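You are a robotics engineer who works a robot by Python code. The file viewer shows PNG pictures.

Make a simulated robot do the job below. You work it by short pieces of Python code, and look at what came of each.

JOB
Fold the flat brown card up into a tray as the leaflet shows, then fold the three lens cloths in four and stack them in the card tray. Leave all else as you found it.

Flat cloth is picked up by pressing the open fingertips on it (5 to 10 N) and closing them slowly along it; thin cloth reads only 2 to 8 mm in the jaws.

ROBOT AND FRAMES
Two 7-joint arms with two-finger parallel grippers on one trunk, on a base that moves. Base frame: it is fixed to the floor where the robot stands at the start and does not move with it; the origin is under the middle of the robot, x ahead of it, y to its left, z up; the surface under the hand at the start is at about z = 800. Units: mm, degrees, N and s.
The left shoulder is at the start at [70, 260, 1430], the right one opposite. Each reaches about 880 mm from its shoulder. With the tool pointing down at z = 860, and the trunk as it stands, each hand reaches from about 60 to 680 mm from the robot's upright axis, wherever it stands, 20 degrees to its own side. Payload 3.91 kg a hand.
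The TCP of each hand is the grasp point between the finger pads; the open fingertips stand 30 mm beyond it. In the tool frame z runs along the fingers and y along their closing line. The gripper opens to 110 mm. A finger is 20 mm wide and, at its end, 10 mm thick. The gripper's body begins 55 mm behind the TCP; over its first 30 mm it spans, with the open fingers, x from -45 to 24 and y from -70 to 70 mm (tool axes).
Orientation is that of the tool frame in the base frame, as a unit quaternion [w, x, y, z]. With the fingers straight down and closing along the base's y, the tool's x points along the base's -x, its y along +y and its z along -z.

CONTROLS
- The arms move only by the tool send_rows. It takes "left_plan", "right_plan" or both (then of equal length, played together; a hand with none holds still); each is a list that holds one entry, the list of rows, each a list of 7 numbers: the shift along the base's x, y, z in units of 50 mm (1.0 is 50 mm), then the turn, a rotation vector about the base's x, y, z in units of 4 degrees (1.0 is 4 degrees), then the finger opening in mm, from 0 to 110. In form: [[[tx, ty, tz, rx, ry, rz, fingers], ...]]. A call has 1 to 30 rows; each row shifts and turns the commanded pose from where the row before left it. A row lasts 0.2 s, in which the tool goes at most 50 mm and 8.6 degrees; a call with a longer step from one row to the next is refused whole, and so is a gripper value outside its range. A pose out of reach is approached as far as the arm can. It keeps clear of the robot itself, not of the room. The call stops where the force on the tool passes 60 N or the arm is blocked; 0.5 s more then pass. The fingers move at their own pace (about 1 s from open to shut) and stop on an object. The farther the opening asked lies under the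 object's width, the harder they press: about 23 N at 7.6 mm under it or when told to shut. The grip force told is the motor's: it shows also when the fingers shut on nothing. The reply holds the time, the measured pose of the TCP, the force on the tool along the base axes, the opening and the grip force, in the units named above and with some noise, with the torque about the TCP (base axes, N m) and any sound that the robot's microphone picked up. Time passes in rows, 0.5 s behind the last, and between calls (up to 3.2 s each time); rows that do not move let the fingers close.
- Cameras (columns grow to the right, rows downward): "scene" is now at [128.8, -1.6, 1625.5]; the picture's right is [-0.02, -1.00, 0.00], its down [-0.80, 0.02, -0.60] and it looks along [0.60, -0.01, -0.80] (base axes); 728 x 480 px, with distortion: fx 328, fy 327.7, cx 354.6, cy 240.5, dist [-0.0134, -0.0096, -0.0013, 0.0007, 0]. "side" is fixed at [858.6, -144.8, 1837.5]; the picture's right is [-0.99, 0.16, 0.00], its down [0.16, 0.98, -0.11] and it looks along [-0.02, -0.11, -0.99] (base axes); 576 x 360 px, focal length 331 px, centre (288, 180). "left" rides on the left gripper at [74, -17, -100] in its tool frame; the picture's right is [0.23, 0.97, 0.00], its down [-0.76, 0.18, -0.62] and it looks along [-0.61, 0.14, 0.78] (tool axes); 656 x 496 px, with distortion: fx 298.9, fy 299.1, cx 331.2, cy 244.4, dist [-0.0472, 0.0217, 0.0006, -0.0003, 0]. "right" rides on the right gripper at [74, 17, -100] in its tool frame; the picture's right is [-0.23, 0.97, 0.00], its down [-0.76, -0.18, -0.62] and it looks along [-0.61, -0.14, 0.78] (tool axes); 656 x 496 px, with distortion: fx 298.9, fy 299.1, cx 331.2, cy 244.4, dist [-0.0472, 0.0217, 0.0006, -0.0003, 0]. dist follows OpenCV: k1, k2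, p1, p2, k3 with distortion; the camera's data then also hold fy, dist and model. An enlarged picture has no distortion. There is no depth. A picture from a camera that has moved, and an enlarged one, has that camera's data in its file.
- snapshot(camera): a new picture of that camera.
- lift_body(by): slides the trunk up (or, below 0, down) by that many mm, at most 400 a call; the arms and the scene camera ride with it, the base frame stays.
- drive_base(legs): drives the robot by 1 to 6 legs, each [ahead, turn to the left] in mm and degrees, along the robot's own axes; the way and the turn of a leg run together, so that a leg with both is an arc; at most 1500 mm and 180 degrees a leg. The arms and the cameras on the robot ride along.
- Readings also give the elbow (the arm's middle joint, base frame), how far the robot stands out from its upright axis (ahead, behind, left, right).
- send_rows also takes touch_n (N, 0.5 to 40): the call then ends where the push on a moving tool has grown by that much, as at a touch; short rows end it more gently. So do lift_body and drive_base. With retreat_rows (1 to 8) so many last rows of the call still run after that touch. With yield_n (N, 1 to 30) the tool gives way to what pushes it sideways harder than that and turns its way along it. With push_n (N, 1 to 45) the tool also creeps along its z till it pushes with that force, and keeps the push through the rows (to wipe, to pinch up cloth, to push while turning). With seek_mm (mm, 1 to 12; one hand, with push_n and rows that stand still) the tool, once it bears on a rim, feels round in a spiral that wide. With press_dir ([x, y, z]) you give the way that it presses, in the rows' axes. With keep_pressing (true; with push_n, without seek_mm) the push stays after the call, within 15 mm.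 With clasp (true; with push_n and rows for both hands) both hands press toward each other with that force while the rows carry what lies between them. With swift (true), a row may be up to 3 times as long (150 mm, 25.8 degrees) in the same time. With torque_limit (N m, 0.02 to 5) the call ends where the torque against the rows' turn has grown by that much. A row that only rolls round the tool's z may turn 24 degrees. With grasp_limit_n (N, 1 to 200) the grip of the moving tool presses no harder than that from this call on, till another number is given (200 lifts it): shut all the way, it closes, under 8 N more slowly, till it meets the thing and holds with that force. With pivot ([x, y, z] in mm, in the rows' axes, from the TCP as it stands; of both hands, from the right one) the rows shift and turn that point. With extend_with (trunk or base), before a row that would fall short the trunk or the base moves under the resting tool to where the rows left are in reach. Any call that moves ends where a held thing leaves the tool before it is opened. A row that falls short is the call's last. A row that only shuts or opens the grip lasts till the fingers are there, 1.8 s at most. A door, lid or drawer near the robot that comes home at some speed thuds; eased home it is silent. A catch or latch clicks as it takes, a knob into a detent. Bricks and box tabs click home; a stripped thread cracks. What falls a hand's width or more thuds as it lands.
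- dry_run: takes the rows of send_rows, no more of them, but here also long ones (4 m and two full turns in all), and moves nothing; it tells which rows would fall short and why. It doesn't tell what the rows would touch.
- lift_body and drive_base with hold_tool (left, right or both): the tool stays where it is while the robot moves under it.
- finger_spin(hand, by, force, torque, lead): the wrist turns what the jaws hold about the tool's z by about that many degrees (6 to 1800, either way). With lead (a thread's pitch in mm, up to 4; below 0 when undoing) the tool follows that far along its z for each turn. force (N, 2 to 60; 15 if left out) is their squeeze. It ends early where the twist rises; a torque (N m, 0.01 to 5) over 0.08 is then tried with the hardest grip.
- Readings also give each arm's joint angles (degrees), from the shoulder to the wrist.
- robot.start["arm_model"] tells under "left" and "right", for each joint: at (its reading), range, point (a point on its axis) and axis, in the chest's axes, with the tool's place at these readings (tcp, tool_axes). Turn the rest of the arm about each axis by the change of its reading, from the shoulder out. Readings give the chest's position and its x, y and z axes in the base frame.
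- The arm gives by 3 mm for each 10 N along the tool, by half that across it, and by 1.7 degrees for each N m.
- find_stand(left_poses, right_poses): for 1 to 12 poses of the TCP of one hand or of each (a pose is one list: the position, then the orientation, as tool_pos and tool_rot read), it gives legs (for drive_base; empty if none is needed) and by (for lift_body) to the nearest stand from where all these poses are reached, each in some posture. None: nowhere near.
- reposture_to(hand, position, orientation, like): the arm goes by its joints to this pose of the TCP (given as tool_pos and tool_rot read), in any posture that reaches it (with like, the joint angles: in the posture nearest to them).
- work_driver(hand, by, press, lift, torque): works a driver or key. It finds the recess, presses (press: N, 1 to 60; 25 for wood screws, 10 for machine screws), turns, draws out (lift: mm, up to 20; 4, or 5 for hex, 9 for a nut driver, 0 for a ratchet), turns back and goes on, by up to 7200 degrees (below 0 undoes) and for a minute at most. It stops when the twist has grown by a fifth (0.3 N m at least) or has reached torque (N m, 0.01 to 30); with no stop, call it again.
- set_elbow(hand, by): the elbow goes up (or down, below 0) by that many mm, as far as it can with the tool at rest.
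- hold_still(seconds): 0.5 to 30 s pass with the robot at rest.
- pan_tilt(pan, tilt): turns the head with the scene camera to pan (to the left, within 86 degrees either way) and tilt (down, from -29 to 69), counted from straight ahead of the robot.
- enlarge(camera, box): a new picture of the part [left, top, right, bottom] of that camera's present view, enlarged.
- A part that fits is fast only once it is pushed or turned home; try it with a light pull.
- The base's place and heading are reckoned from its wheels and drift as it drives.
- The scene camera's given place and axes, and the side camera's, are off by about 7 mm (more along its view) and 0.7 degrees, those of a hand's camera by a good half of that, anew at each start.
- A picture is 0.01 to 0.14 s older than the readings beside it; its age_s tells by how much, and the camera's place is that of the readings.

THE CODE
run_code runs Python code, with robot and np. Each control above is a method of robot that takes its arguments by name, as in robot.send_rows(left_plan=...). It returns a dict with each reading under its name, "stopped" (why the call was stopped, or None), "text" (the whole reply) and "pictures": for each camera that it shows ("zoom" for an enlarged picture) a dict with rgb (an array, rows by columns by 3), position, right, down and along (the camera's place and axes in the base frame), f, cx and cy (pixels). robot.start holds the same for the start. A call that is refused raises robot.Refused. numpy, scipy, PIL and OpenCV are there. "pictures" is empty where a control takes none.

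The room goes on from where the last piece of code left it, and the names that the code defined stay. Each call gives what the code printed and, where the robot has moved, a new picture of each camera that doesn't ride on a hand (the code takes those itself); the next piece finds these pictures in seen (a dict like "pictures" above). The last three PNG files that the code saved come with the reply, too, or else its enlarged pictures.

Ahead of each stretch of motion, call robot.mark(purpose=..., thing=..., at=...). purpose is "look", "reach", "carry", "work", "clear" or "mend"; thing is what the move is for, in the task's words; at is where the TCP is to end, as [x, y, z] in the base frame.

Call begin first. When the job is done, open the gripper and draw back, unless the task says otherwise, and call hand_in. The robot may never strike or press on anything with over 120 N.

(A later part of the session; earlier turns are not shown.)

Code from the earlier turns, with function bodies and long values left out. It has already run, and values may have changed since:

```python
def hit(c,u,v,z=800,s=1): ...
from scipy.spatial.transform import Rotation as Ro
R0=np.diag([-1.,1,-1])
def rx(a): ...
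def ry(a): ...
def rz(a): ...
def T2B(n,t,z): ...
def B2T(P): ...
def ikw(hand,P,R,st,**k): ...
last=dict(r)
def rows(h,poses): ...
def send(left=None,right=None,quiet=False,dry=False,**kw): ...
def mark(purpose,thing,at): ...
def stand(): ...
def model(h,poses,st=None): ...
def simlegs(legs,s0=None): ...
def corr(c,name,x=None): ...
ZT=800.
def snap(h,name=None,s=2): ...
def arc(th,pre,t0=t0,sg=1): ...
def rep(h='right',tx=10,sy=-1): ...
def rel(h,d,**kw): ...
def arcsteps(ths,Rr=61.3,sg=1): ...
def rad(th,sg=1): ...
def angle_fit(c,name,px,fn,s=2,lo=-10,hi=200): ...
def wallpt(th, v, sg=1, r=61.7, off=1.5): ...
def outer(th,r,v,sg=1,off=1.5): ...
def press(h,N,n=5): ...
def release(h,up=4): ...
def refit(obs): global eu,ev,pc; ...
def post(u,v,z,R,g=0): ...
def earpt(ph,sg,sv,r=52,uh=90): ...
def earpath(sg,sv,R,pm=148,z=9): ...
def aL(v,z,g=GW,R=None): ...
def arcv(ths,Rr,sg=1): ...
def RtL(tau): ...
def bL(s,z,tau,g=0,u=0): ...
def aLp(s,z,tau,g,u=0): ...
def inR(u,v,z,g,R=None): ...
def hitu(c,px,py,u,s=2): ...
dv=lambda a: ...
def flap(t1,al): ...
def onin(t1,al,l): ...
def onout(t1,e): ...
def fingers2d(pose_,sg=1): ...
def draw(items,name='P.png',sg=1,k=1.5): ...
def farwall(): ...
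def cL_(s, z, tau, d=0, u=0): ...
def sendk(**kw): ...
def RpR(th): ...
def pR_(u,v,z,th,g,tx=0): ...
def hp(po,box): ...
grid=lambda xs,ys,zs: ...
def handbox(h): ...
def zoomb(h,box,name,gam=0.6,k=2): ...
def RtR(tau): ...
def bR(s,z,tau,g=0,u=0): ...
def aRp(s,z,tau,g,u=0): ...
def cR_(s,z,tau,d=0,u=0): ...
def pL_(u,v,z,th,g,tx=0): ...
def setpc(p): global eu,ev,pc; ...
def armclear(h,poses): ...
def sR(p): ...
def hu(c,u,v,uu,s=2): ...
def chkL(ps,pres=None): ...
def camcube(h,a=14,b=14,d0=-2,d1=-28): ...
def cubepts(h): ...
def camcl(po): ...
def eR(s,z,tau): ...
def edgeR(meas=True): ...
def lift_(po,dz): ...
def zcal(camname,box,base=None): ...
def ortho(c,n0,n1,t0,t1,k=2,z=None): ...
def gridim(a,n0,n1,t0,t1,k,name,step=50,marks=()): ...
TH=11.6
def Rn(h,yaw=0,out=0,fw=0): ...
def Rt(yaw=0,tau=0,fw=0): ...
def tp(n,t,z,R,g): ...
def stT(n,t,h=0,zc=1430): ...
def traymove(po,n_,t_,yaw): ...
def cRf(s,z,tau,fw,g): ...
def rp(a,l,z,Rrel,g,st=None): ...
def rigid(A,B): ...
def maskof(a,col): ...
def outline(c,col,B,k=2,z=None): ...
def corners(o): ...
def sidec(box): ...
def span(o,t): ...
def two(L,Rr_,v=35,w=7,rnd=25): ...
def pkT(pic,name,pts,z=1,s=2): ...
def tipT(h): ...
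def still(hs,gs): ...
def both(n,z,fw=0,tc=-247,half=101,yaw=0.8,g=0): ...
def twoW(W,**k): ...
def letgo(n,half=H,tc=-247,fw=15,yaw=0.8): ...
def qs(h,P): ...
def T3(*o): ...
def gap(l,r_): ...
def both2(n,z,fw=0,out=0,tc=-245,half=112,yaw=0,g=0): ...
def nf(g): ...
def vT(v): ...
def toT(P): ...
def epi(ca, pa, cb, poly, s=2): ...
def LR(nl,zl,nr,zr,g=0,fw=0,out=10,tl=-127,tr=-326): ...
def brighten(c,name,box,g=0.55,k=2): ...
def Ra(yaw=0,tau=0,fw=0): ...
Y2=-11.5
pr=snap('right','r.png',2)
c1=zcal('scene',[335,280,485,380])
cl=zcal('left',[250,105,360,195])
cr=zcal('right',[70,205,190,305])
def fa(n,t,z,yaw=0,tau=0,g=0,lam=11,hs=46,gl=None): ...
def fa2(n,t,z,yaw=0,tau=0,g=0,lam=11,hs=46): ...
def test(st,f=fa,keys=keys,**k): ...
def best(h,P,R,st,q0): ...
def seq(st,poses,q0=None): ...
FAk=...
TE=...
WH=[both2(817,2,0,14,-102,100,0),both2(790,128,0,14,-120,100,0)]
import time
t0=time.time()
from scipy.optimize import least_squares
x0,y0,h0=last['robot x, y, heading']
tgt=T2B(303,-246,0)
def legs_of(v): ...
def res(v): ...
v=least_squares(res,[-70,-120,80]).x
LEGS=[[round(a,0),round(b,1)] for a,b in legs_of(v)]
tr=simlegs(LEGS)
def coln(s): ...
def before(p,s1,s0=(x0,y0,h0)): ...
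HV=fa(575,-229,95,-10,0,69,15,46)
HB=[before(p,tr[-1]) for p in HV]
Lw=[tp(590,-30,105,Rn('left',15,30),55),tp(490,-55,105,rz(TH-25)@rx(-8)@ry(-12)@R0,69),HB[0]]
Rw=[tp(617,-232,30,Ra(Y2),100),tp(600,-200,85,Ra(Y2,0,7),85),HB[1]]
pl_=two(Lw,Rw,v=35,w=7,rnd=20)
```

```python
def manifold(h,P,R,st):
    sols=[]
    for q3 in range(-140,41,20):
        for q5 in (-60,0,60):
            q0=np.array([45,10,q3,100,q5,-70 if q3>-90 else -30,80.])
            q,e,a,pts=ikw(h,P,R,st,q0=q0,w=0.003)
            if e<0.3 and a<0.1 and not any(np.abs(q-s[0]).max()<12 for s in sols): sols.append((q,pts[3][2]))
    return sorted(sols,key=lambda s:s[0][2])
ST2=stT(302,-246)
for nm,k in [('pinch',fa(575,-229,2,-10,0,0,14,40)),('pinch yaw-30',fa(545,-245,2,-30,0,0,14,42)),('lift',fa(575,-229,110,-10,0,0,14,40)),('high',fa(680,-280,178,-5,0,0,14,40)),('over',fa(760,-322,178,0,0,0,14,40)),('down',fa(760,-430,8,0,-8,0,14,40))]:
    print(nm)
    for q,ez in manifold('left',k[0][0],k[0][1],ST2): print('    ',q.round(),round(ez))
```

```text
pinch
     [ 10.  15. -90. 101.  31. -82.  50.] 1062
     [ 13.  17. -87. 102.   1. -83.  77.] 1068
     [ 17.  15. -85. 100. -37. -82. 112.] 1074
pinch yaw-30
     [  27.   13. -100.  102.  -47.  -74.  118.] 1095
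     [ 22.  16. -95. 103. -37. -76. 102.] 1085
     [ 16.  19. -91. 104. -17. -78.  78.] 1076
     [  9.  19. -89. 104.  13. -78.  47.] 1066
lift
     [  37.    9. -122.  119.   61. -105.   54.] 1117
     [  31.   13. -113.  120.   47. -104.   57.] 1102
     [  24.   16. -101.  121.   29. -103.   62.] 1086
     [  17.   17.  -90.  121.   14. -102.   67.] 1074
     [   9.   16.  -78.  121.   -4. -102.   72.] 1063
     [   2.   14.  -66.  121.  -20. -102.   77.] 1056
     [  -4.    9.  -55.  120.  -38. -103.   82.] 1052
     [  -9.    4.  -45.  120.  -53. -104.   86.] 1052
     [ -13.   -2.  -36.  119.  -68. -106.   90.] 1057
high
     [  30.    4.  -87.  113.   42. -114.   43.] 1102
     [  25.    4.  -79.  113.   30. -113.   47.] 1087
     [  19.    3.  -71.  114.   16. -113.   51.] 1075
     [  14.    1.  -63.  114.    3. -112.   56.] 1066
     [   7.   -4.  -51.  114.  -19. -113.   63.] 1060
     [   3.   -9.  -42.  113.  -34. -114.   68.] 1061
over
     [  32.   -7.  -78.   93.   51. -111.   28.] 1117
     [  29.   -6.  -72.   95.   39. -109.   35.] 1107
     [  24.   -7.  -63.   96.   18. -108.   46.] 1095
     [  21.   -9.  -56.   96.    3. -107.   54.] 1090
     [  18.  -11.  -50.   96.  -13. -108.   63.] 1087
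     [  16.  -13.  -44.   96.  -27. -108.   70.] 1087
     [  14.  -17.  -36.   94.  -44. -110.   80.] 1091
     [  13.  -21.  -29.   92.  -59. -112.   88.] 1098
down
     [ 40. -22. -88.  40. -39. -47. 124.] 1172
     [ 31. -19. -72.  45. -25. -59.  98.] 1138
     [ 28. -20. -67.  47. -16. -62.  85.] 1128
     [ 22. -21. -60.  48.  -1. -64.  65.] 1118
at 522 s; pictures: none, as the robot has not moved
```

```python
def p7(p):
    q=Ro.from_matrix(p[1]).as_quat();return [*map(float,p[0]),float(q[3]),float(q[0]),float(q[1]),float(q[2])]
for nm,K in [('FA tray',[fa(760,-322,178,0,0,0,14,40),fa(760,-322,100,0,0,0,14,40),fa(760,-432,8,0,-6,0,14,40),fa(760,-450,8,0,-6,0,14,40),fa(760,-450,75,0,-6,0,14,40)]),
             ('FA tray+pinch',[fa(575,-229,2,-10,0,0,14,40),fa(575,-229,110,-10,0,0,14,40),fa(760,-322,178,0,0,0,14,40),fa(760,-450,8,0,-6,0,14,40)]),
             ('all',[fa(575,-229,2,-10,0,0,14,40),fa(575,-229,110,-10,0,0,14,40),fa(760,-322,178,0,0,0,14,40),fa(760,-450,8,0,-6,0,14,40),both2(508,2,0,12,57,100,-3.5),both2(490,128,0,12,30,100,-3),both2(817,2,0,14,-102,100,0)])]:
    r_=robot.find_stand(left_poses=[p7(k[0]) for k in K],right_poses=[p7(k[1]) for k in K])
    print(nm,r_['text'][:400])
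    if r_.get('legs'):
        s=simlegs(r_['legs'])[-1];print('   ->',B2T(np.array([s[0],s[1],0])).round(),round(s[2]-TH,1),r_.get('by'))
```

```text
FA tray legs: [[0.0, -71.6], [237.2, 0.0], [0.0, 71.6]]
by: -400.0
   -> [ 338. -345.    0.] 1.5 -400.0
FA tray+pinch legs: [[0.0, -90.0], [450.0, 0.0], [0.0, 120.0]]
by: -400.0
   -> [ 269. -572.    0.] 31.5 -400.0
all legs: None
by: None
at 522 s; pictures: scene, side
```

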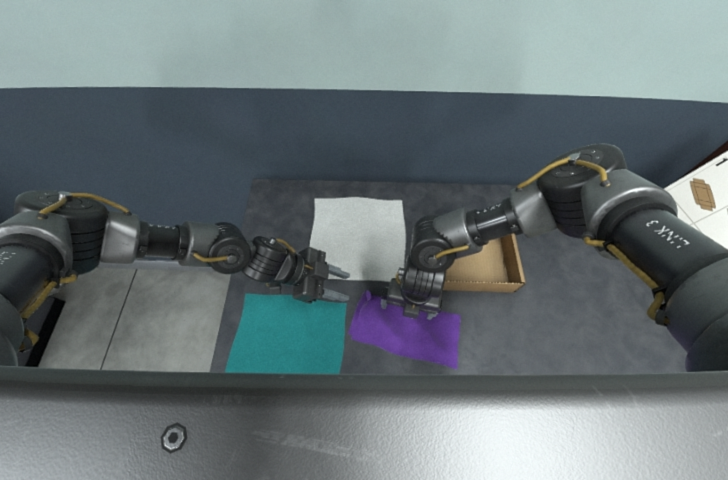

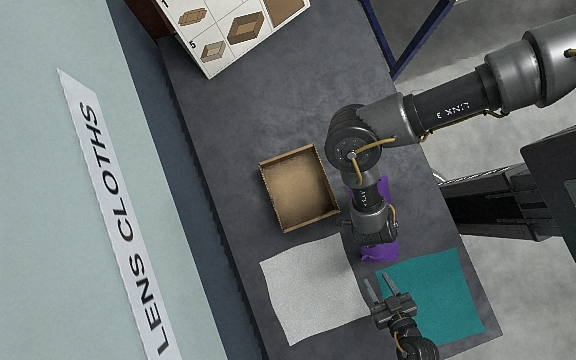

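```python
def dryrel(W,st,lead=None,short=True):
    s0=tuple(last['robot x, y, heading'])
    W=[(before(a,st,s0),before(b,st,s0)) for a,b in W]
    if lead is None: lead=[(tp(560,10,110,Rn('left',0,25),50),tp(580,-250,110,Rn('right',20,15),50))]
    W=lead+W
    r=robot.dry_run(left_plan=[rows('left',[w[0] for w in W])],right_plan=[rows('right',[w[1] for w in W])]);return r['text'][:330]
def ssq(yaw,n=520,t=-240,lam=14,hs=41):
    return [fa(n,t,60,yaw,0,69,lam,hs),fa(n,t,2,yaw,0,69,lam,hs),fa(n,t,110,yaw,0,0,lam,hs),fa(620,-330,180,(yaw-90)/2,0,0,lam,hs),fa(720,-401,180,-90,0,0,lam,hs),fa(720,-401,110,-90,0,0,lam,hs),fa(684,-401,100,-90,0,0,lam,hs),fa(790,-401,6,-90,0,0,lam,hs),fa(805,-401,75,-90,0,30,lam,hs)]
for st in [(302,-246),(280,-260),(257,-200)]:
    for yaw in (-11,-30,-45,-60,-90):
        print(st,yaw,dryrel(ssq(yaw,*((575,-229) if yaw==-11 else (520,-240))),stT(*st)))
```

```text
(302, -246) -11 left hand would fall short: row 2, 3, 5, 6, 7, 8, 9, 10 (row 2: joint 5, 7 at its end (1 is at the shoulder); short by 29.0 mm and 16.0 degrees; another posture of the arm reaches the last pose; with extend_with the robot looks for a place from which the rows are in reach)
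(302, -246) -30 left hand would fall short: row 2, 5, 6, 7, 8, 9, 10 (row 2: joint 5, 7 at its end (1 is at the shoulder); short by 22.0 mm and 8.0 degrees; another posture of the arm reaches the last pose; with extend_with the robot looks for a place from which the rows are in reach)
(302, -246) -45 left hand would fall short: row 5, 6, 7, 8, 9, 10 (row 5: the arm would meet the robot's body; short by 82.0 mm and 12.0 degrees; another posture of the arm reaches the last pose; with extend_with the robot looks for a place from which the rows are in reach)
(302, -246) -60 every row is in reach
(302, -246) -90 every row is in reach
(280, -260) -11 left hand would fall short: row 2, 5, 6, 7, 8, 9, 10 (row 2: joint 5, 7 at its end (1 is at the shoulder); short by 18.0 mm and 12.0 degrees; another posture of the arm reaches the last pose; with extend_with the robot looks for a place from which the rows are in reach)
(280, -260) -30 left hand would fall short: row 2, 5, 6, 7, 8, 9, 10 (row 2: joint 5, 7 at its end (1 is at the shoulder); short by 10.0 mm and 4.0 degrees; another posture of the arm reaches the last pose; with extend_with the robot looks for a place from which the rows are in reach)
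(280, -260) -45 left hand would fall short: row 5, 6, 7, 8, 9, 10 (row 5: the arm would meet the robot's body; short by 86.0 mm and 12.0 degrees; another posture of the arm reaches the last pose; with extend_with the robot looks for a place from which the rows are in reach)
(280, -260) -60 left hand would fall short: row 9 (row 9: the arm would meet the robot's body; short by 7.0 mm and 0.0 degrees; another posture of the arm reaches the last pose; with extend_with the robot looks for a place from which the rows are in reach)
(280, -260) -90 left hand would fall short: row 9 (row 9: the arm would meet the robot's body; short by 7.0 mm and 0.0 degrees; another posture of the arm reaches the last pose; with extend_with the robot looks for a place from which the rows are in reach)
(257, -200) -11 left hand would fall short: row 2, 5, 6, 7, 8, 9, 10 (row 2: joint 5, 7 at its end (1 is at the shoulder); short by 17.0 mm and 9.0 degrees; the last pose is in reach with the trunk moved by -150.0 mm; with extend_with the robot looks for a place from which the rows are in reach)
(257, -200) -30 left hand would fall short: row 2, 5, 6, 7, 8, 9, 10 (row 2: joint 5, 7 at its end (1 is at the shoulder); short by 3.0 mm and 1.0 degrees; the last pose is in reach with the trunk moved by -150.0 mm; with extend_with the robot looks for a place from which the rows are in reach)
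(257, -200) -45 left hand would fall short: row 9, 10 (row 9: the arm would meet the robot's body; short by 84.0 mm and 0.0 degrees; the last pose is in reach with the trunk moved by -150.0 mm; with extend_with the robot looks for a place from which the rows are in reach)
(257, -200) -60 left hand would fall short: row 9, 10 (row 9: joint 2 at its end (1 is at the shoulder); short by 83.0 mm and 0.0 degrees; the last pose is in reach with the trunk moved by -150.0 mm; with extend_with the robot looks for a place from which the rows are in reach)
(257, -200) -90 left hand would fall short: row 9, 10 (row 9: the arm would meet the robot's body; short by 86.0 mm and 0.0 degrees; the last pose is in reach with the trunk moved by -150.0 mm; with extend_with the robot looks for a place from which the rows are in reach)
at 522 s; pictures: scene, side
```

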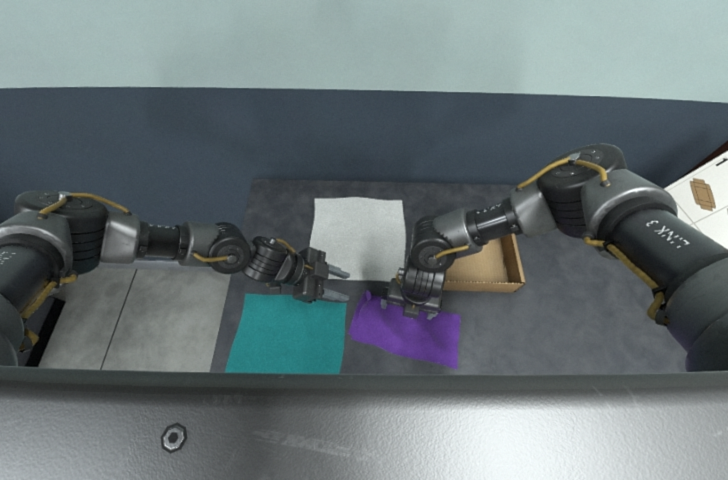

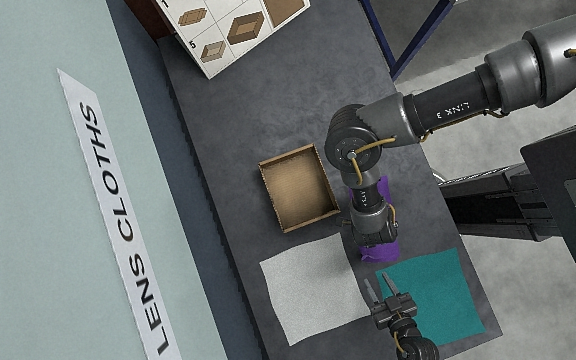

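```python
def pair(n,t,z,yaw,g=0,hs=100,out=0,fw=0,flip=(0,0)):
    """hands on one line; yaw 0 = side by side; fw = lean toward the laying direction"""
    d=np.array([np.sin(np.radians(yaw)),-np.cos(np.radians(yaw))])*hs
    o=out if isinstance(out,(tuple,list)) else (out,out)
    return tuple(tp(n+s*d[0],t+s*d[1],z,Rn(h,yaw,o[i],fw)@rz(180*flip[i]),g) for i,(h,s) in enumerate((('left',-1),('right',1))))
def lay(c,yaw,sg=1,fw=12,**k):
    u=np.array([np.cos(np.radians(yaw)),np.sin(np.radians(yaw))])*sg;c=np.array(c,float)
    return [pair(*(c-75*u),120,yaw,**k),pair(*(c-10*u),58,yaw,fw=sg*fw*.6,**k),pair(*(c+35*u),6,yaw,fw=sg*fw,**k),pair(*(c+55*u),48,yaw,40,fw=sg*fw*.6,**k)]
for st in [(302,-246),(315,-260)]:
  S=stT(*st)
  for yaw in (-60,-75,60,75):
    for c in [(680,-140),(720,-120)]:
      for sg in (1,-1):
        a=dryrel([pair(817,-102,40,0,69,out=10),pair(817,-102,2,0,69,out=10),pair(800,-102,128,yaw/4,out=10),pair(740,-110,130,yaw/2,out=6)]+lay(c,yaw,sg,fw=6),S)
        print(st,yaw,c,sg,'W',a[:130])
  print(st,'teal',dryrel([pair(508,57,60,-3.5,69,out=12),pair(508,57,2,-3.5,69,out=12),pair(508,45,128,-3.5,out=12),pair(620,-40,130,-25,out=8)],S))
  print(st,'second',dryrel([fa(690,-130,60,-65,0,69,14,41),fa(690,-130,2,-65,0,69,14,41),fa(690,-130,110,-70,0,69,14,41),fa(700,-250,180,-90,0,69,14,41)]+ssq(-90)[4:],S))
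```

```text
(302, -246) -60 (680, -140) 1 W right hand would fall short: row 6 (row 6: the arm would meet the robot's body; short by 14.0 mm and 3.0 degrees; another posture 
(302, -246) -60 (680, -140) -1 W right hand would fall short: row 8, 9 (row 8: the arm would meet the robot's body; short by 23.0 mm and 1.0 degrees; the last pose
(302, -246) -60 (720, -120) 1 W right hand would fall short: row 6 (row 6: the arm would meet the robot's body; short by 17.0 mm and 4.0 degrees; another posture 
(302, -246) -60 (720, -120) -1 W right hand would fall short: row 8, 9 (row 8: the arm would meet the robot's body; short by 35.0 mm and 1.0 degrees; the last pose
(302, -246) -75 (680, -140) 1 W right hand would fall short: row 6 (row 6: the arm would meet the robot's body; short by 40.0 mm and 11.0 degrees; another posture
(302, -246) -75 (680, -140) -1 W right hand would fall short: row 6, 7, 8, 9 (row 6: joint 5, 7 at its end (1 is at the shoulder); short by 17.0 mm and 7.0 degrees
(302, -246) -75 (720, -120) 1 W right hand would fall short: row 6, 7 (row 6: the arm would meet the robot's body; short by 43.0 mm and 12.0 degrees; another post
(302, -246) -75 (720, -120) -1 W right hand would fall short: row 8, 9 (row 8: the arm would meet the robot's body; short by 63.0 mm and 2.0 degrees; no clear post
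(302, -246) 60 (680, -140) 1 W left hand would fall short: row 6 (row 6: joint 5, 7 at its end (1 is at the shoulder); short by 13.0 mm and 2.0 degrees; another 
(302, -246) 60 (680, -140) -1 W right hand would fall short: row 6 (row 6: joint 2 at its end (1 is at the shoulder); short by 20.0 mm and 8.0 degrees; another po
(302, -246) 60 (720, -120) 1 W right hand would fall short: row 7, 8, 9 (row 7: joint 2 at its end (1 is at the shoulder); short by 17.0 mm and 1.0 degrees; no c
(302, -246) 60 (720, -120) -1 W right hand would fall short: row 6, 7 (row 6: joint 2 at its end (1 is at the shoulder); short by 54.0 mm and 16.0 degrees; anothe
(302, -246) 75 (680, -140) 1 W left hand would fall short: row 6, 7 (row 6: joint 5, 7 at its end (1 is at the shoulder); short by 53.0 mm and 11.0 degrees; anot
(302, -246) 75 (680, -140) -1 W left hand would fall short: row 9 (row 9: joint 5, 7 at its end (1 is at the shoulder); short by 8.0 mm and 0.0 degrees; another p
(302, -246) 75 (720, -120) 1 W left hand would fall short: row 6 (row 6: joint 5, 7 at its end (1 is at the shoulder); short by 22.0 mm and 5.0 degrees; another 
(302, -246) 75 (720, -120) -1 W right hand would fall short: row 6, 7, 8 (row 6: joint 2 at its end (1 is at the shoulder); short by 80.0 mm and 25.0 degrees; ano
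(302, -246) teal right hand would fall short: row 2, 3, 4, 5 (row 2: the arm would meet the robot's body; short by 50.0 mm and 3.0 degrees; another posture of the arm reaches the last pose; with extend_with the robot looks for a place from which the rows are in reach)
(302, -246) second every row is in reach
(315, -260) -60 (680, -140) 1 W right hand would fall short: row 6 (row 6: the arm would meet the robot's body; short by 34.0 mm and 7.0 degrees; another posture 
(315, -260) -60 (680, -140) -1 W right hand would fall short: row 8, 9 (row 8: the arm would meet the robot's body; short by 42.0 mm and 1.0 degrees; the last pose
(315, -260) -60 (720, -120) 1 W right hand would fall short: row 6 (row 6: the arm would meet the robot's body; short by 33.0 mm and 8.0 degrees; another posture 
(315, -260) -60 (720, -120) -1 W right hand would fall short: row 8, 9 (row 8: the arm would meet the robot's body; short by 52.0 mm and 2.0 degrees; the last pose
(315, -260) -75 (680, -140) 1 W right hand would fall short: row 6, 7 (row 6: the arm would meet the robot's body; short by 58.0 mm and 15.0 degrees; another post
(315, -260) -75 (680, -140) -1 W right hand would fall short: row 6, 7, 8, 9 (row 6: joint 5, 7 at its end (1 is at the shoulder); short by 21.0 mm and 9.0 degrees
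(315, -260) -75 (720, -120) 1 W right hand would fall short: row 6, 7 (row 6: the arm would meet the robot's body; short by 58.0 mm and 16.0 degrees; another post
(315, -260) -75 (720, -120) -1 W right hand would fall short: row 7, 8, 9 (row 7: the arm would meet the robot's body; short by 7.0 mm and 0.0 degrees; no clear po
(315, -260) 60 (680, -140) 1 W left hand would fall short: row 6 (row 6: joint 5, 7 at its end (1 is at the shoulder); short by 21.0 mm and 3.0 degrees; another 
(315, -260) 60 (680, -140) -1 W right hand would fall short: row 6 (row 6: joint 2 at its end (1 is at the shoulder); short by 25.0 mm and 10.0 degrees; another p
(315, -260) 60 (720, -120) 1 W right hand would fall short: row 7, 8, 9 (row 7: joint 2 at its end (1 is at the shoulder); short by 20.0 mm and 1.0 degrees; no c
(315, -260) 60 (720, -120) -1 W right hand would fall short: row 6, 7 (row 6: joint 2 at its end (1 is at the shoulder); short by 58.0 mm and 16.0 degrees; anothe
(315, -260) 75 (680, -140) 1 W left hand would fall short: row 6, 7 (row 6: joint 5, 7 at its end (1 is at the shoulder); short by 59.0 mm and 12.0 degrees; anot
(315, -260) 75 (680, -140) -1 W left hand would fall short: row 9 (row 9: joint 5, 7 at its end (1 is at the shoulder); short by 14.0 mm and 0.0 degrees; another 
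(315, -260) 75 (720, -120) 1 W left hand would fall short: row 6 (row 6: joint 5, 7 at its end (1 is at the shoulder); short by 27.0 mm and 6.0 degrees; another 
(315, -260) 75 (720, -120) -1 W right hand would fall short: row 6, 7, 8 (row 6: joint 2 at its end (1 is at the shoulder); short by 83.0 mm and 26.0 degrees; ano
(315, -260) teal right hand would fall short: row 2, 3, 4, 5 (row 2: the arm would meet the robot's body; short by 67.0 mm and 4.0 degrees; another posture of the arm reaches the last pose; with extend_with the robot looks for a place from which the rows are in reach)
(315, -260) second every row is in reach
at 522 s; pictures: scene, side
```

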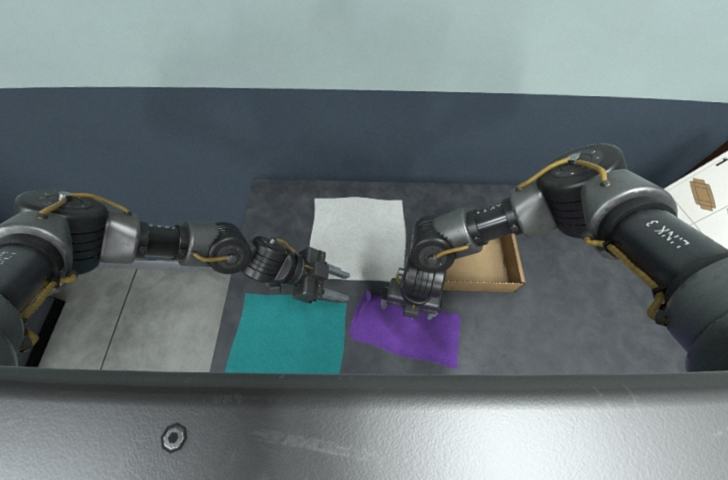

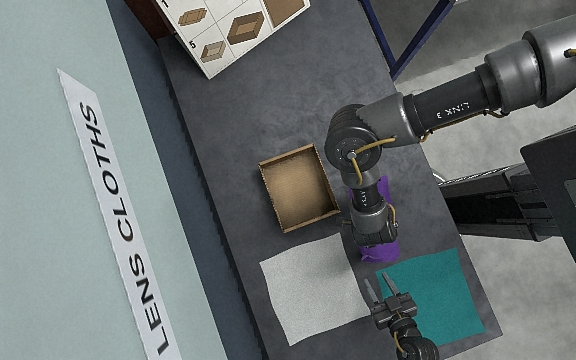

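```python
S0=stand()
def trayseq(tn,tt_,lam=14,hs=41,sg=1,yaw=-90):
    u=np.array([-np.sin(np.radians(yaw)),np.cos(np.radians(yaw))])*sg;c=np.array([tn,tt_],float)
    return [fa(*(c-45*u),182,yaw,0,0,lam,hs),fa(*(c-45*u),112,yaw,0,0,lam,hs),fa(*(c-82*u),100,yaw,0,0,lam,hs),fa(*(c+33*u),6,yaw,0,0,lam,hs),fa(*(c+52*u),6,yaw,0,38,lam,hs),fa(*(c+52*u),80,yaw,0,38,lam,hs)]
for tn,tt_ in [(560,-335),(600,-335),(640,-335),(680,-335),(720,-335),(600,-360),(640,-360)]:
    for sg in (1,-1):
        print((tn,tt_),sg,dryrel([fa(515,-160,60,-90,0,69,14,41),fa(515,-160,2,-90,0,69,14,41),fa(515,-160,110,-90,0,69,14,41),fa(540,-200,180,-90,0,69,14,41)]+trayseq(tn,tt_,sg=sg),S0)[:150])
```

```text
(560, -335) 1 left hand would fall short: row 8, 9, 10 (row 8: the arm would meet the robot's body; short by 5.0 mm and 0.0 degrees; the last pose is in reach with 
(560, -335) -1 left hand would fall short: row 9, 10 (row 9: the arm would meet the robot's body; short by 12.0 mm and 0.0 degrees; another posture of the arm reache
(600, -335) 1 left hand would fall short: row 9, 10 (row 9: the arm would meet the robot's body; short by 25.0 mm and 0.0 degrees; the last pose is in reach with th
(600, -335) -1 left hand would fall short: row 9 (row 9: the arm would meet the robot's body; short by 12.0 mm and 0.0 degrees; the last pose is in reach with the tr
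(640, -335) 1 left hand would fall short: row 9, 10, 11 (row 9: the arm would meet the robot's body; short by 43.0 mm and 0.0 degrees; the last pose is in reach wit
(640, -335) -1 left hand would fall short: row 8, 9, 10 (row 8: the arm would meet the robot's body; short by 6.0 mm and 0.0 degrees; the last pose is in reach with 
(680, -335) 1 left hand would fall short: row 9, 10, 11 (row 9: the arm would meet the robot's body; short by 65.0 mm and 0.0 degrees; the last pose is in reach wit
(680, -335) -1 left hand would fall short: row 8, 9, 10 (row 8: the arm would meet the robot's body; short by 39.0 mm and 0.0 degrees; the last pose is in reach with
(720, -335) 1 left hand would fall short: row 9, 10, 11 (row 9: the arm would meet the robot's body; short by 91.0 mm and 0.0 degrees; the last pose is in reach wit
(720, -335) -1 left hand would fall short: row 7, 8, 9, 10, 11 (row 7: the arm would meet the robot's body; short by 60.0 mm and 0.0 degrees; the last pose is in rea
(600, -360) 1 left hand would fall short: row 8, 9, 10, 11 (row 8: the arm would meet the robot's body; short by 39.0 mm and 0.0 degrees; the last pose is in reach 
(600, -360) -1 left hand would fall short: row 8, 9, 10, 11 (row 8: the arm would meet the robot's body; short by 29.0 mm and 0.0 degrees; the last pose is in reach 
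(640, -360) 1 left hand would fall short: row 8, 9, 10, 11 (row 8: the arm would meet the robot's body; short by 6.0 mm and 0.0 degrees; the last pose is in reach w
(640, -360) -1 left hand would fall short: row 7, 8, 9, 10, 11 (row 7: the arm would meet the robot's body; short by 35.0 mm and 0.0 degrees; the last pose is in rea
at 522 s; pictures: scene, side
```

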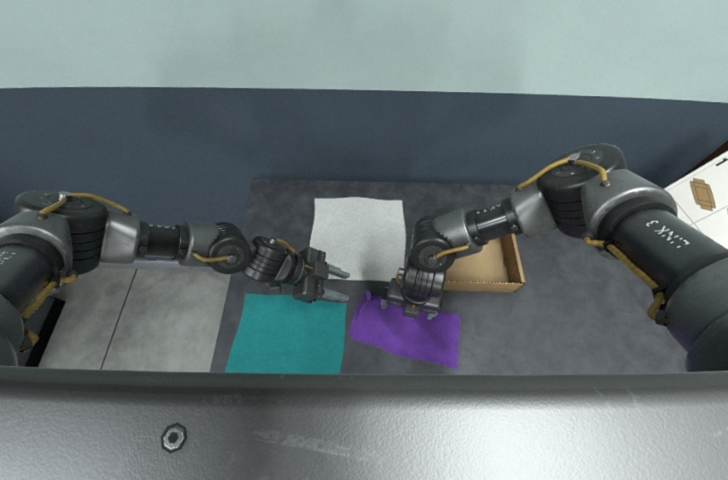

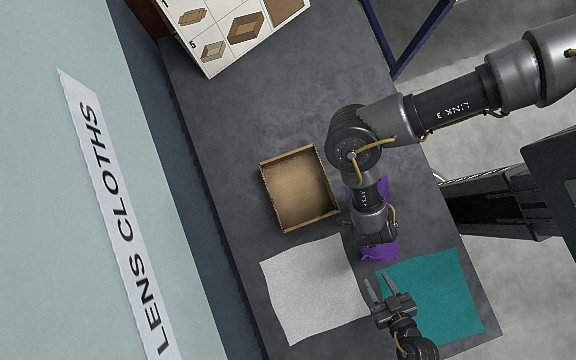

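```python
def ss(n,t,z,g=0,yaw=0,hs=41,out=(14,14),fw=0): return pair(n,t,z,yaw,g,hs,out,fw)
def dryrel2(W,st,lead=None):
    dz=1430-st[3];s0=tuple(last['robot x, y, heading'])
    W=[tuple((before(p,st,s0)[0]+[0,0,dz],before(p,st,s0)[1],p[2]) for p in w) for w in W]
    if lead is None: lead=[(tp(560,10,110,Rn('left',0,25),50),tp(580,-250,110,Rn('right',20,15),50))]
    W=lead+W
    r=robot.dry_run(left_plan=[rows('left',[w[0] for w in W])],right_plan=[rows('right',[w[1] for w in W])])['text']
    import re
    return ' | '.join(re.sub(r'\(1 is at the shoulder\)|hand would fall short|the arm would meet the robot.s ','',l.split('; another')[0].split('; the last')[0].split('; no clear')[0].split('; with ext')[0]) for l in r.split('\n'))
def tq(tn,tt_,out,yaw=0):
    return [ss(tn-45,tt_,182,out=out,yaw=yaw),ss(tn-45,tt_,112,out=out,yaw=yaw),ss(tn-82,tt_,100,out=out,yaw=yaw),ss(tn+33,tt_,6,out=out,yaw=yaw),ss(tn+52,tt_,6,38,out=out,yaw=yaw),ss(tn+52,tt_,80,38,out=out,yaw=yaw)]
for zc in (1430,1370,1310,1250):
  for out in ((14,14),(22,6)):
    st=(*S0[:3],zc)
    print(zc,out,'pinch',dryrel2([ss(515,-160,60,69,out=out),ss(515,-160,2,69,out=out),ss(515,-160,110,out=out),ss(560,-200,180,out=out)],st))
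    for tn in (580,680,780):
        print('     ',tn,dryrel2([ss(600,-200,180,out=out)]+tq(tn,-335,out),st))
```

```text
1430 (14, 14) pinch every row is in reach
      580 left : row 6, 7 (row 6: body; short by 17.0 mm and 0.0 degrees
      680 left : row 6, 7, 8 (row 6: body; short by 67.0 mm and 0.0 degrees
      780 left : row 4, 6, 7, 8 (row 4: body; short by 13.0 mm and 0.0 degrees
1430 (22, 6) pinch every row is in reach
      580 every row is in reach
      680 left : row 6, 7, 8 (row 6: body; short by 19.0 mm and 0.0 degrees
      780 left : row 6, 7, 8 (row 6: body; short by 90.0 mm and 0.0 degrees
1370 (14, 14) pinch every row is in reach
      580 right : row 3 (row 3: joint 3, 4 at its end ; short by 38.0 mm and 0.0 degrees
      680 left : row 6, 7, 8 (row 6: body; short by 22.0 mm and 0.0 degrees
      780 left : row 6, 7, 8 (row 6: joint 2 at its end ; short by 98.0 mm and 0.0 degrees
1370 (22, 6) pinch every row is in reach
      580 right : row 3 (row 3: joint 3, 4 at its end ; short by 49.0 mm and 0.0 degrees
      680 every row is in reach
      780 left : row 6, 7, 8 (row 6: body; short by 53.0 mm and 0.0 degrees
1310 (14, 14) pinch right : row 5 (row 5: joint 3, 4 at its end ; short by 58.0 mm and 0.0 degrees
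      580 left : row 5 (row 5: body; short by 6.0 mm and 0.0 degrees | right : row 3, 4, 5 (row 3: joint 4 at its end ; short by 120.0 mm and 0.0 degrees
      680 every row is in reach
      780 left : row 6, 7, 8 (row 6: body; short by 67.0 mm and 0.0 degrees
1310 (22, 6) pinch every row is in reach
      580 right : row 3, 4, 5 (row 3: joint 4 at its end ; short by 108.0 mm and 0.0 degrees
      680 every row is in reach
      780 left : row 6, 7, 8 (row 6: joint 2 at its end ; short by 19.0 mm and 0.0 degrees
1250 (14, 14) pinch right : row 4, 5 (row 4: joint 3, 4 at its end ; short by 44.0 mm and 0.0 degrees
      580 left : row 3, 4, 5, 6 (row 3: the arm would meet the other arm; short by 8.0 mm and 0.0 degrees | right : row 3, 4, 5, 6 (row 3: joint 4 at its end ; short by 147.0 mm and 0.0 degrees
      680 every row is in reach
      780 left : row 6, 7, 8 (row 6: joint 2 at its end ; short by 41.0 mm and 0.0 degrees
1250 (22, 6) pinch right : row 4, 5 (row 4: joint 4 at its end ; short by 30.0 mm and 0.0 degrees
      580 left : row 4, 5, 6 (row 4: the arm would meet the other arm; short by 58.0 mm and 0.0 degrees | right : row 3, 4, 5, 6 (row 3: joint 4 at its end ; short by 134.0 mm and 0.0 degrees
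      680 every row is in reach
      780 left : row 7 (row 7: joint 2 at its end ; short by 10.0 mm and 0.0 degrees
at 522 s; pictures: scene, side
```

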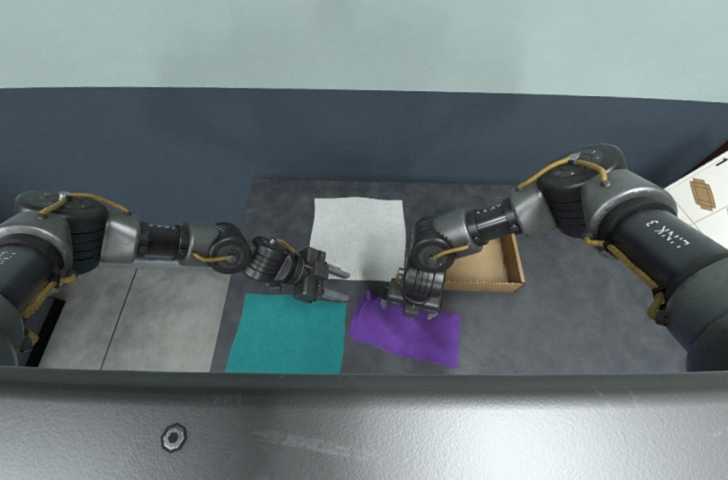

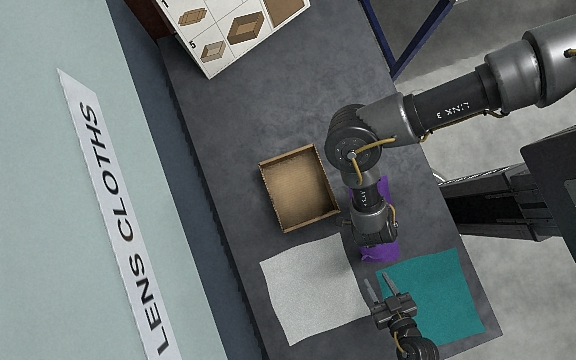

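```python
nS,tS=B2T(np.array([S0[0],S0[1],0]))[:2]
for hd in (-10,-18,-26):
  for zc in (1400,1340,1280):
    st=stT(nS,tS,hd,zc);out=(20,8)
    print(hd,zc,'| pinch',dryrel2([ss(515,-160,60,69,out=out),ss(515,-160,2,69,out=out),ss(515,-160,110,out=out),ss(580,-230,180,out=out)],st)[:90])
    print('      asis',dryrel2([ss(620,-250,180,out=out)]+tq(759,-385,out),st)[:150])
    print('      moved',dryrel2([ss(620,-250,180,out=out)]+tq(745,-335,out),st)[:150])
    print('      teal',dryrel2([pair(508,57,60,-3.5,69),pair(508,57,2,-3.5,69),pair(530,35,128,-3.5),pair(620,-40,130,-25)],st)[:150])
    print('      white',dryrel2([pair(817,-102,60,0,69),pair(817,-102,2,0,69),pair(800,-102,128,0)],st)[:150])
```

```text
-10 1400 | pinch every row is in reach
      asis left : row 6, 7, 8 (row 6: body; short by 23.0 mm and 0.0 degrees
      moved every row is in reach
      teal right : row 2, 3, 4 (row 2: body; short by 23.0 mm and 2.0 degrees
      white right : row 3 (row 3: body; short by 12.0 mm and 0.0 degrees
-10 1340 | pinch every row is in reach
      asis every row is in reach
      moved every row is in reach
      teal left : row 4, 5 (row 4: joint 3, 4 at its end ; short by 45.0 mm and 0.0 degrees | right : row 2, 3, 4 (row 2: body; short by 24.0 mm and 2.0 degrees
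      white every row is in reach
-10 1280 | pinch left : row 4 (row 4: joint 4 at its end ; short by 20.0 mm and 0.0 degrees
      asis every row is in reach
      moved every row is in reach
      teal left : row 2, 3, 4, 5 (row 2: joint 3, 4 at its end ; short by 64.0 mm and 7.0 degrees | right : row 2, 3, 4 (row 2: joint 2, 5 at its end ; short by 
      white every row is in reach
-18 1400 | pinch every row is in reach
      asis right : row 7 (row 7: joint 3 at its end ; short by 9.0 mm and 0.0 degrees
      moved every row is in reach
      teal right : row 2, 3, 4, 5 (row 2: body; short by 54.0 mm and 2.0 degrees
      white right : row 2, 3, 4 (row 2: joint 2 at its end ; short by 42.0 mm and 2.0 degrees
-18 1340 | pinch every row is in reach
      asis every row is in reach
      moved every row is in reach
      teal left : row 4, 5 (row 4: joint 3, 4 at its end ; short by 63.0 mm and 0.0 degrees | right : row 2, 3, 4, 5 (row 2: body; short by 57.0 mm and 3.0 degre
      white right : row 2, 3, 4 (row 2: joint 2 at its end ; short by 23.0 mm and 1.0 degrees
-18 1280 | pinch left : row 4, 5 (row 4: joint 3, 4 at its end ; short by 50.0 mm and 0.0 degrees
      asis every row is in reach
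      moved every row is in reach
      teal left : row 2, 3, 4, 5 (row 2: joint 3, 4 at its end ; short by 102.0 mm and 11.0 degrees | right : row 2, 3, 4, 5 (row 2: joint 2, 5 at its end ; shor
      white right : row 2, 3, 4 (row 2: joint 2 at its end ; short by 10.0 mm and 1.0 degrees
-26 1400 | pinch every row is in reach
      asis right : row 6, 7, 8 (row 6: joint 3 at its end ; short by 27.0 mm and 0.0 degrees
      moved right : row 6, 7, 8 (row 6: joint 3 at its end ; short by 12.0 mm and 0.0 degrees
      teal left : row 4 (row 4: joint 4 at its end ; short by 7.0 mm and 0.0 degrees | right : row 2, 3, 4, 5 (row 2: body; short by 82.0 mm and 4.0 degrees
      white right : row 2, 3, 4 (row 2: body; short by 86.0 mm and 4.0 degrees
-26 1340 | pinch left : row 4, 5 (row 4: joint 4 at its end ; short by 20.0 mm and 0.0 degrees
      asis right : row 7 (row 7: joint 3 at its end ; short by 17.0 mm and 0.0 degrees
      moved every row is in reach
      teal left : row 4, 5 (row 4: joint 4 at its end ; short by 69.0 mm and 0.0 degrees | right : row 2, 3, 4, 5 (row 2: body; short by 84.0 mm and 4.0 degrees
      white right : row 2, 3, 4 (row 2: joint 2 at its end ; short by 71.0 mm and 3.0 degrees
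-26 1280 | pinch left : row 2, 4, 5 (row 2: joint 4 at its end ; short by 23.0 mm and 5.0 degrees
      asis every row is in reach
      moved every row is in reach
      teal left : row 2, 3, 4, 5 (row 2: joint 3, 4 at its end ; short by 140.0 mm and 15.0 degrees | right : row 2, 3, 4, 5 (row 2: body; short by 90.0 mm and 4
      white right : row 2, 3, 4 (row 2: joint 2 at its end ; short by 61.0 mm and 3.0 degrees
at 522 s; pictures: scene, side
```

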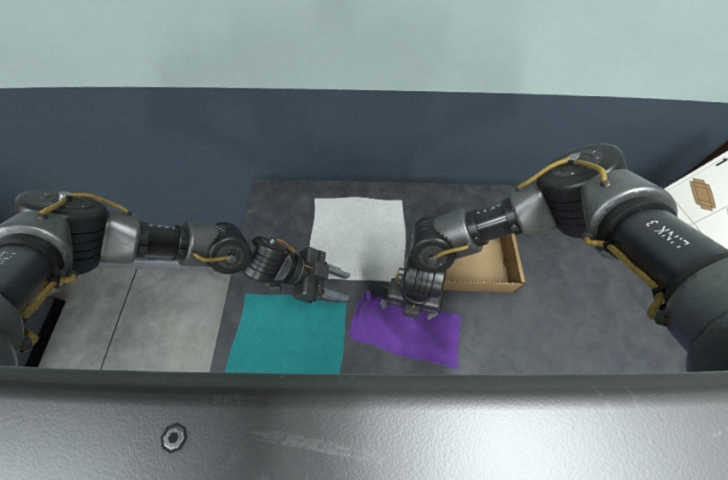

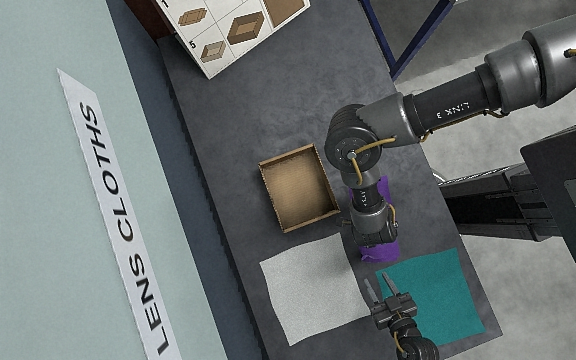

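```python
print([toT(hit(c1,u,v,ZT+2,2))[:2].round(1).tolist() for u,v in [(166,561),(138,510),(1177,855),(1205,332)]])
PR=corr(pr,'right');print('lip',T3((PR,180,485,2),(c1,308,102,2)),T3((PR,278,535,2),(c1,323,197,2)))
ST3=stT(nS,tS,-11,1340)
c0=(571,-231)
for yw,c in [(40,(515,-240)),(45,(515,-235)),(-65,(515,-205)),(-75,(515,-190)),(-90,(515,-170))]:
    W=[pair(*c0,50,-12,85,103),pair(*c0,2,-12,85,103)]+[pair(*(np.array(c0)*(1-f)+np.array(c)*f),2,-12+(yw+12)*f,85,103) for f in (.33,.67,1)]+[pair(*c,50,yw,85,103)]
    print(yw,'drag',dryrel2(W,S0,lead=[])[:200])
    py=yw+90 if yw<0 else yw-90
    for out in ((20,8),(14,14)):
        W=[ss(*c,60,69,py,out=out),ss(*c,2,69,py,out=out),ss(c[0]+20,c[1],110,0,py*.7,out=out),ss(600,-260,180,0,py*.3,out=out)]+tq(759,-385,out)
        print('     pinch',out,dryrel2(W,ST3)[:200])
```

```text
[[542.6, -97.6], [555.0, -90.1], [482.0, -342.1], [609.5, -364.1]]
lip ([658.2, -130.8, 18.0], [0.4, 0.4]) ([634.1, -135.1, 14.1], [0.0, 0.0])
40 drag every row is in reach
     pinch (20, 8) every row is in reach
     pinch (14, 14) left : row 10 (row 10: joint 2 at its end ; short by 17.0 mm and 0.0 degrees
45 drag every row is in reach
     pinch (20, 8) every row is in reach
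     pinch (14, 14) left : row 10 (row 10: joint 2 at its end ; short by 17.0 mm and 0.0 degrees
-65 drag right : row 6 (row 6: joint 5, 7 at its end ; short by 14.0 mm and 0.0 degrees
     pinch (20, 8) every row is in reach
     pinch (14, 14) left : row 10 (row 10: joint 2 at its end ; short by 17.0 mm and 0.0 degrees
-75 drag right : row 6 (row 6: joint 5, 7 at its end ; short by 38.0 mm and 0.0 degrees
     pinch (20, 8) every row is in reach
     pinch (14, 14) left : row 10 (row 10: joint 2 at its end ; short by 17.0 mm and 0.0 degrees
-90 drag right : row 5, 6 (row 5: joint 5, 7 at its end ; short by 21.0 mm and 8.0 degrees
     pinch (20, 8) every row is in reach
     pinch (14, 14) left : row 10 (row 10: joint 2 at its end ; short by 17.0 mm and 0.0 degrees
at 522 s; pictures: scene, side
```

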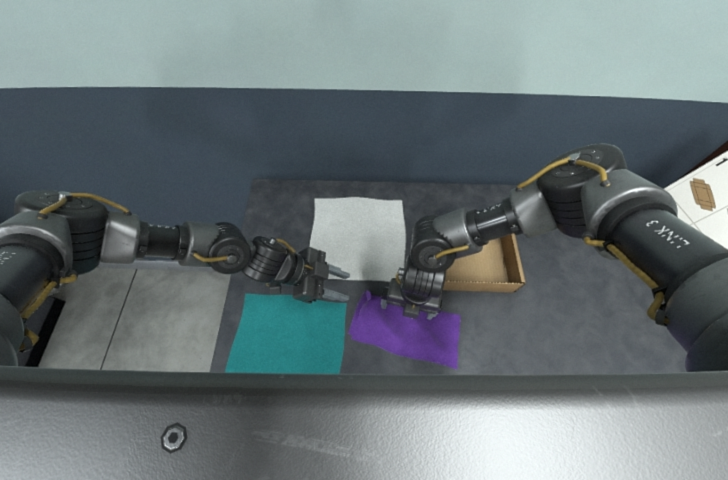

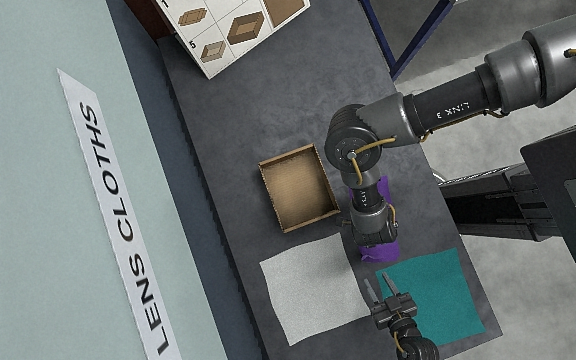

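```python
A=tp(596.5,-134,8,Rn('left',-12),80);B=tp(548,-333,9,Rn('right',-12),85)
Lw=[tp(625,-85,60,Rn('left',-5,25),70),tp(594,-112,36,Rn('left',-12,4),80),tp(594.5,-118,20,Rn('left',-12),80),A]
Rw=[tp(616,-235,28,Ra(Y2),100),tp(575,-295,45,Rn('right',35),90),tp(548,-333,26,Rn('right',-12),85),B]
pl_=two(Lw,Rw,v=30,w=8,rnd=8)
print(len(pl_['left']),[gap(a,b) for a,b in zip(pl_['left'],pl_['right'])])
d_=send(**pl_,dry=True)
if 'every row is in reach' in d_['text']:
    mark('reach','purple lens cloth',B[0])
    r=send(**pl_,quiet=True)
    r=send(left=[(A[0],A[1],80)]*6,right=[(B[0],B[1],85)]*6,push_n=5)
    print(tipT('left'),tipT('right'))
    pl=snap('left','l.png',2);pr=snap('right','r.png',2)
```

```text
15 [112, 109, 112, 116, 121, 127, 131, 131, 131, 126, 120, 116, 113, 109, 105]
every row is in reach
t 527.6 stopped: None
  left [610.2 -11.2 832.1] z [0.003, -0.0, -1.0] F [0.0, -0.6, 3.5] M [0.04, -0.02, 0.0] w 78.1 g 0.5 q [58.9, -8.7, -122.5, 75.5, -56.3, -23.4, 72.2] el [604.0, 189.0, 1224.0]
  right [ 603.2 -216.8  833.6] z [-0.0, -0.003, -1.0] F [0.0, -0.3, 1.2] M [0.05, 0.0, 0.03] w 84.5 g 0.0 q [50.8, 32.0, -113.1, 104.9, -52.1, -42.5, 78.7] el [689.0, -421.0, 1207.0]
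  > left joints allow a turn about the tool's z of: [260.0, -260.0]
  > right joints allow a turn about the tool's z of: [100.0, -260.0]
  > stops so far: 5, the hardest at 78 N
[ 595.6 -133.7    2.1] [ 547.3 -333.7    3.6]
at 528 s; pictures: scene, side, l.png, r.png
```

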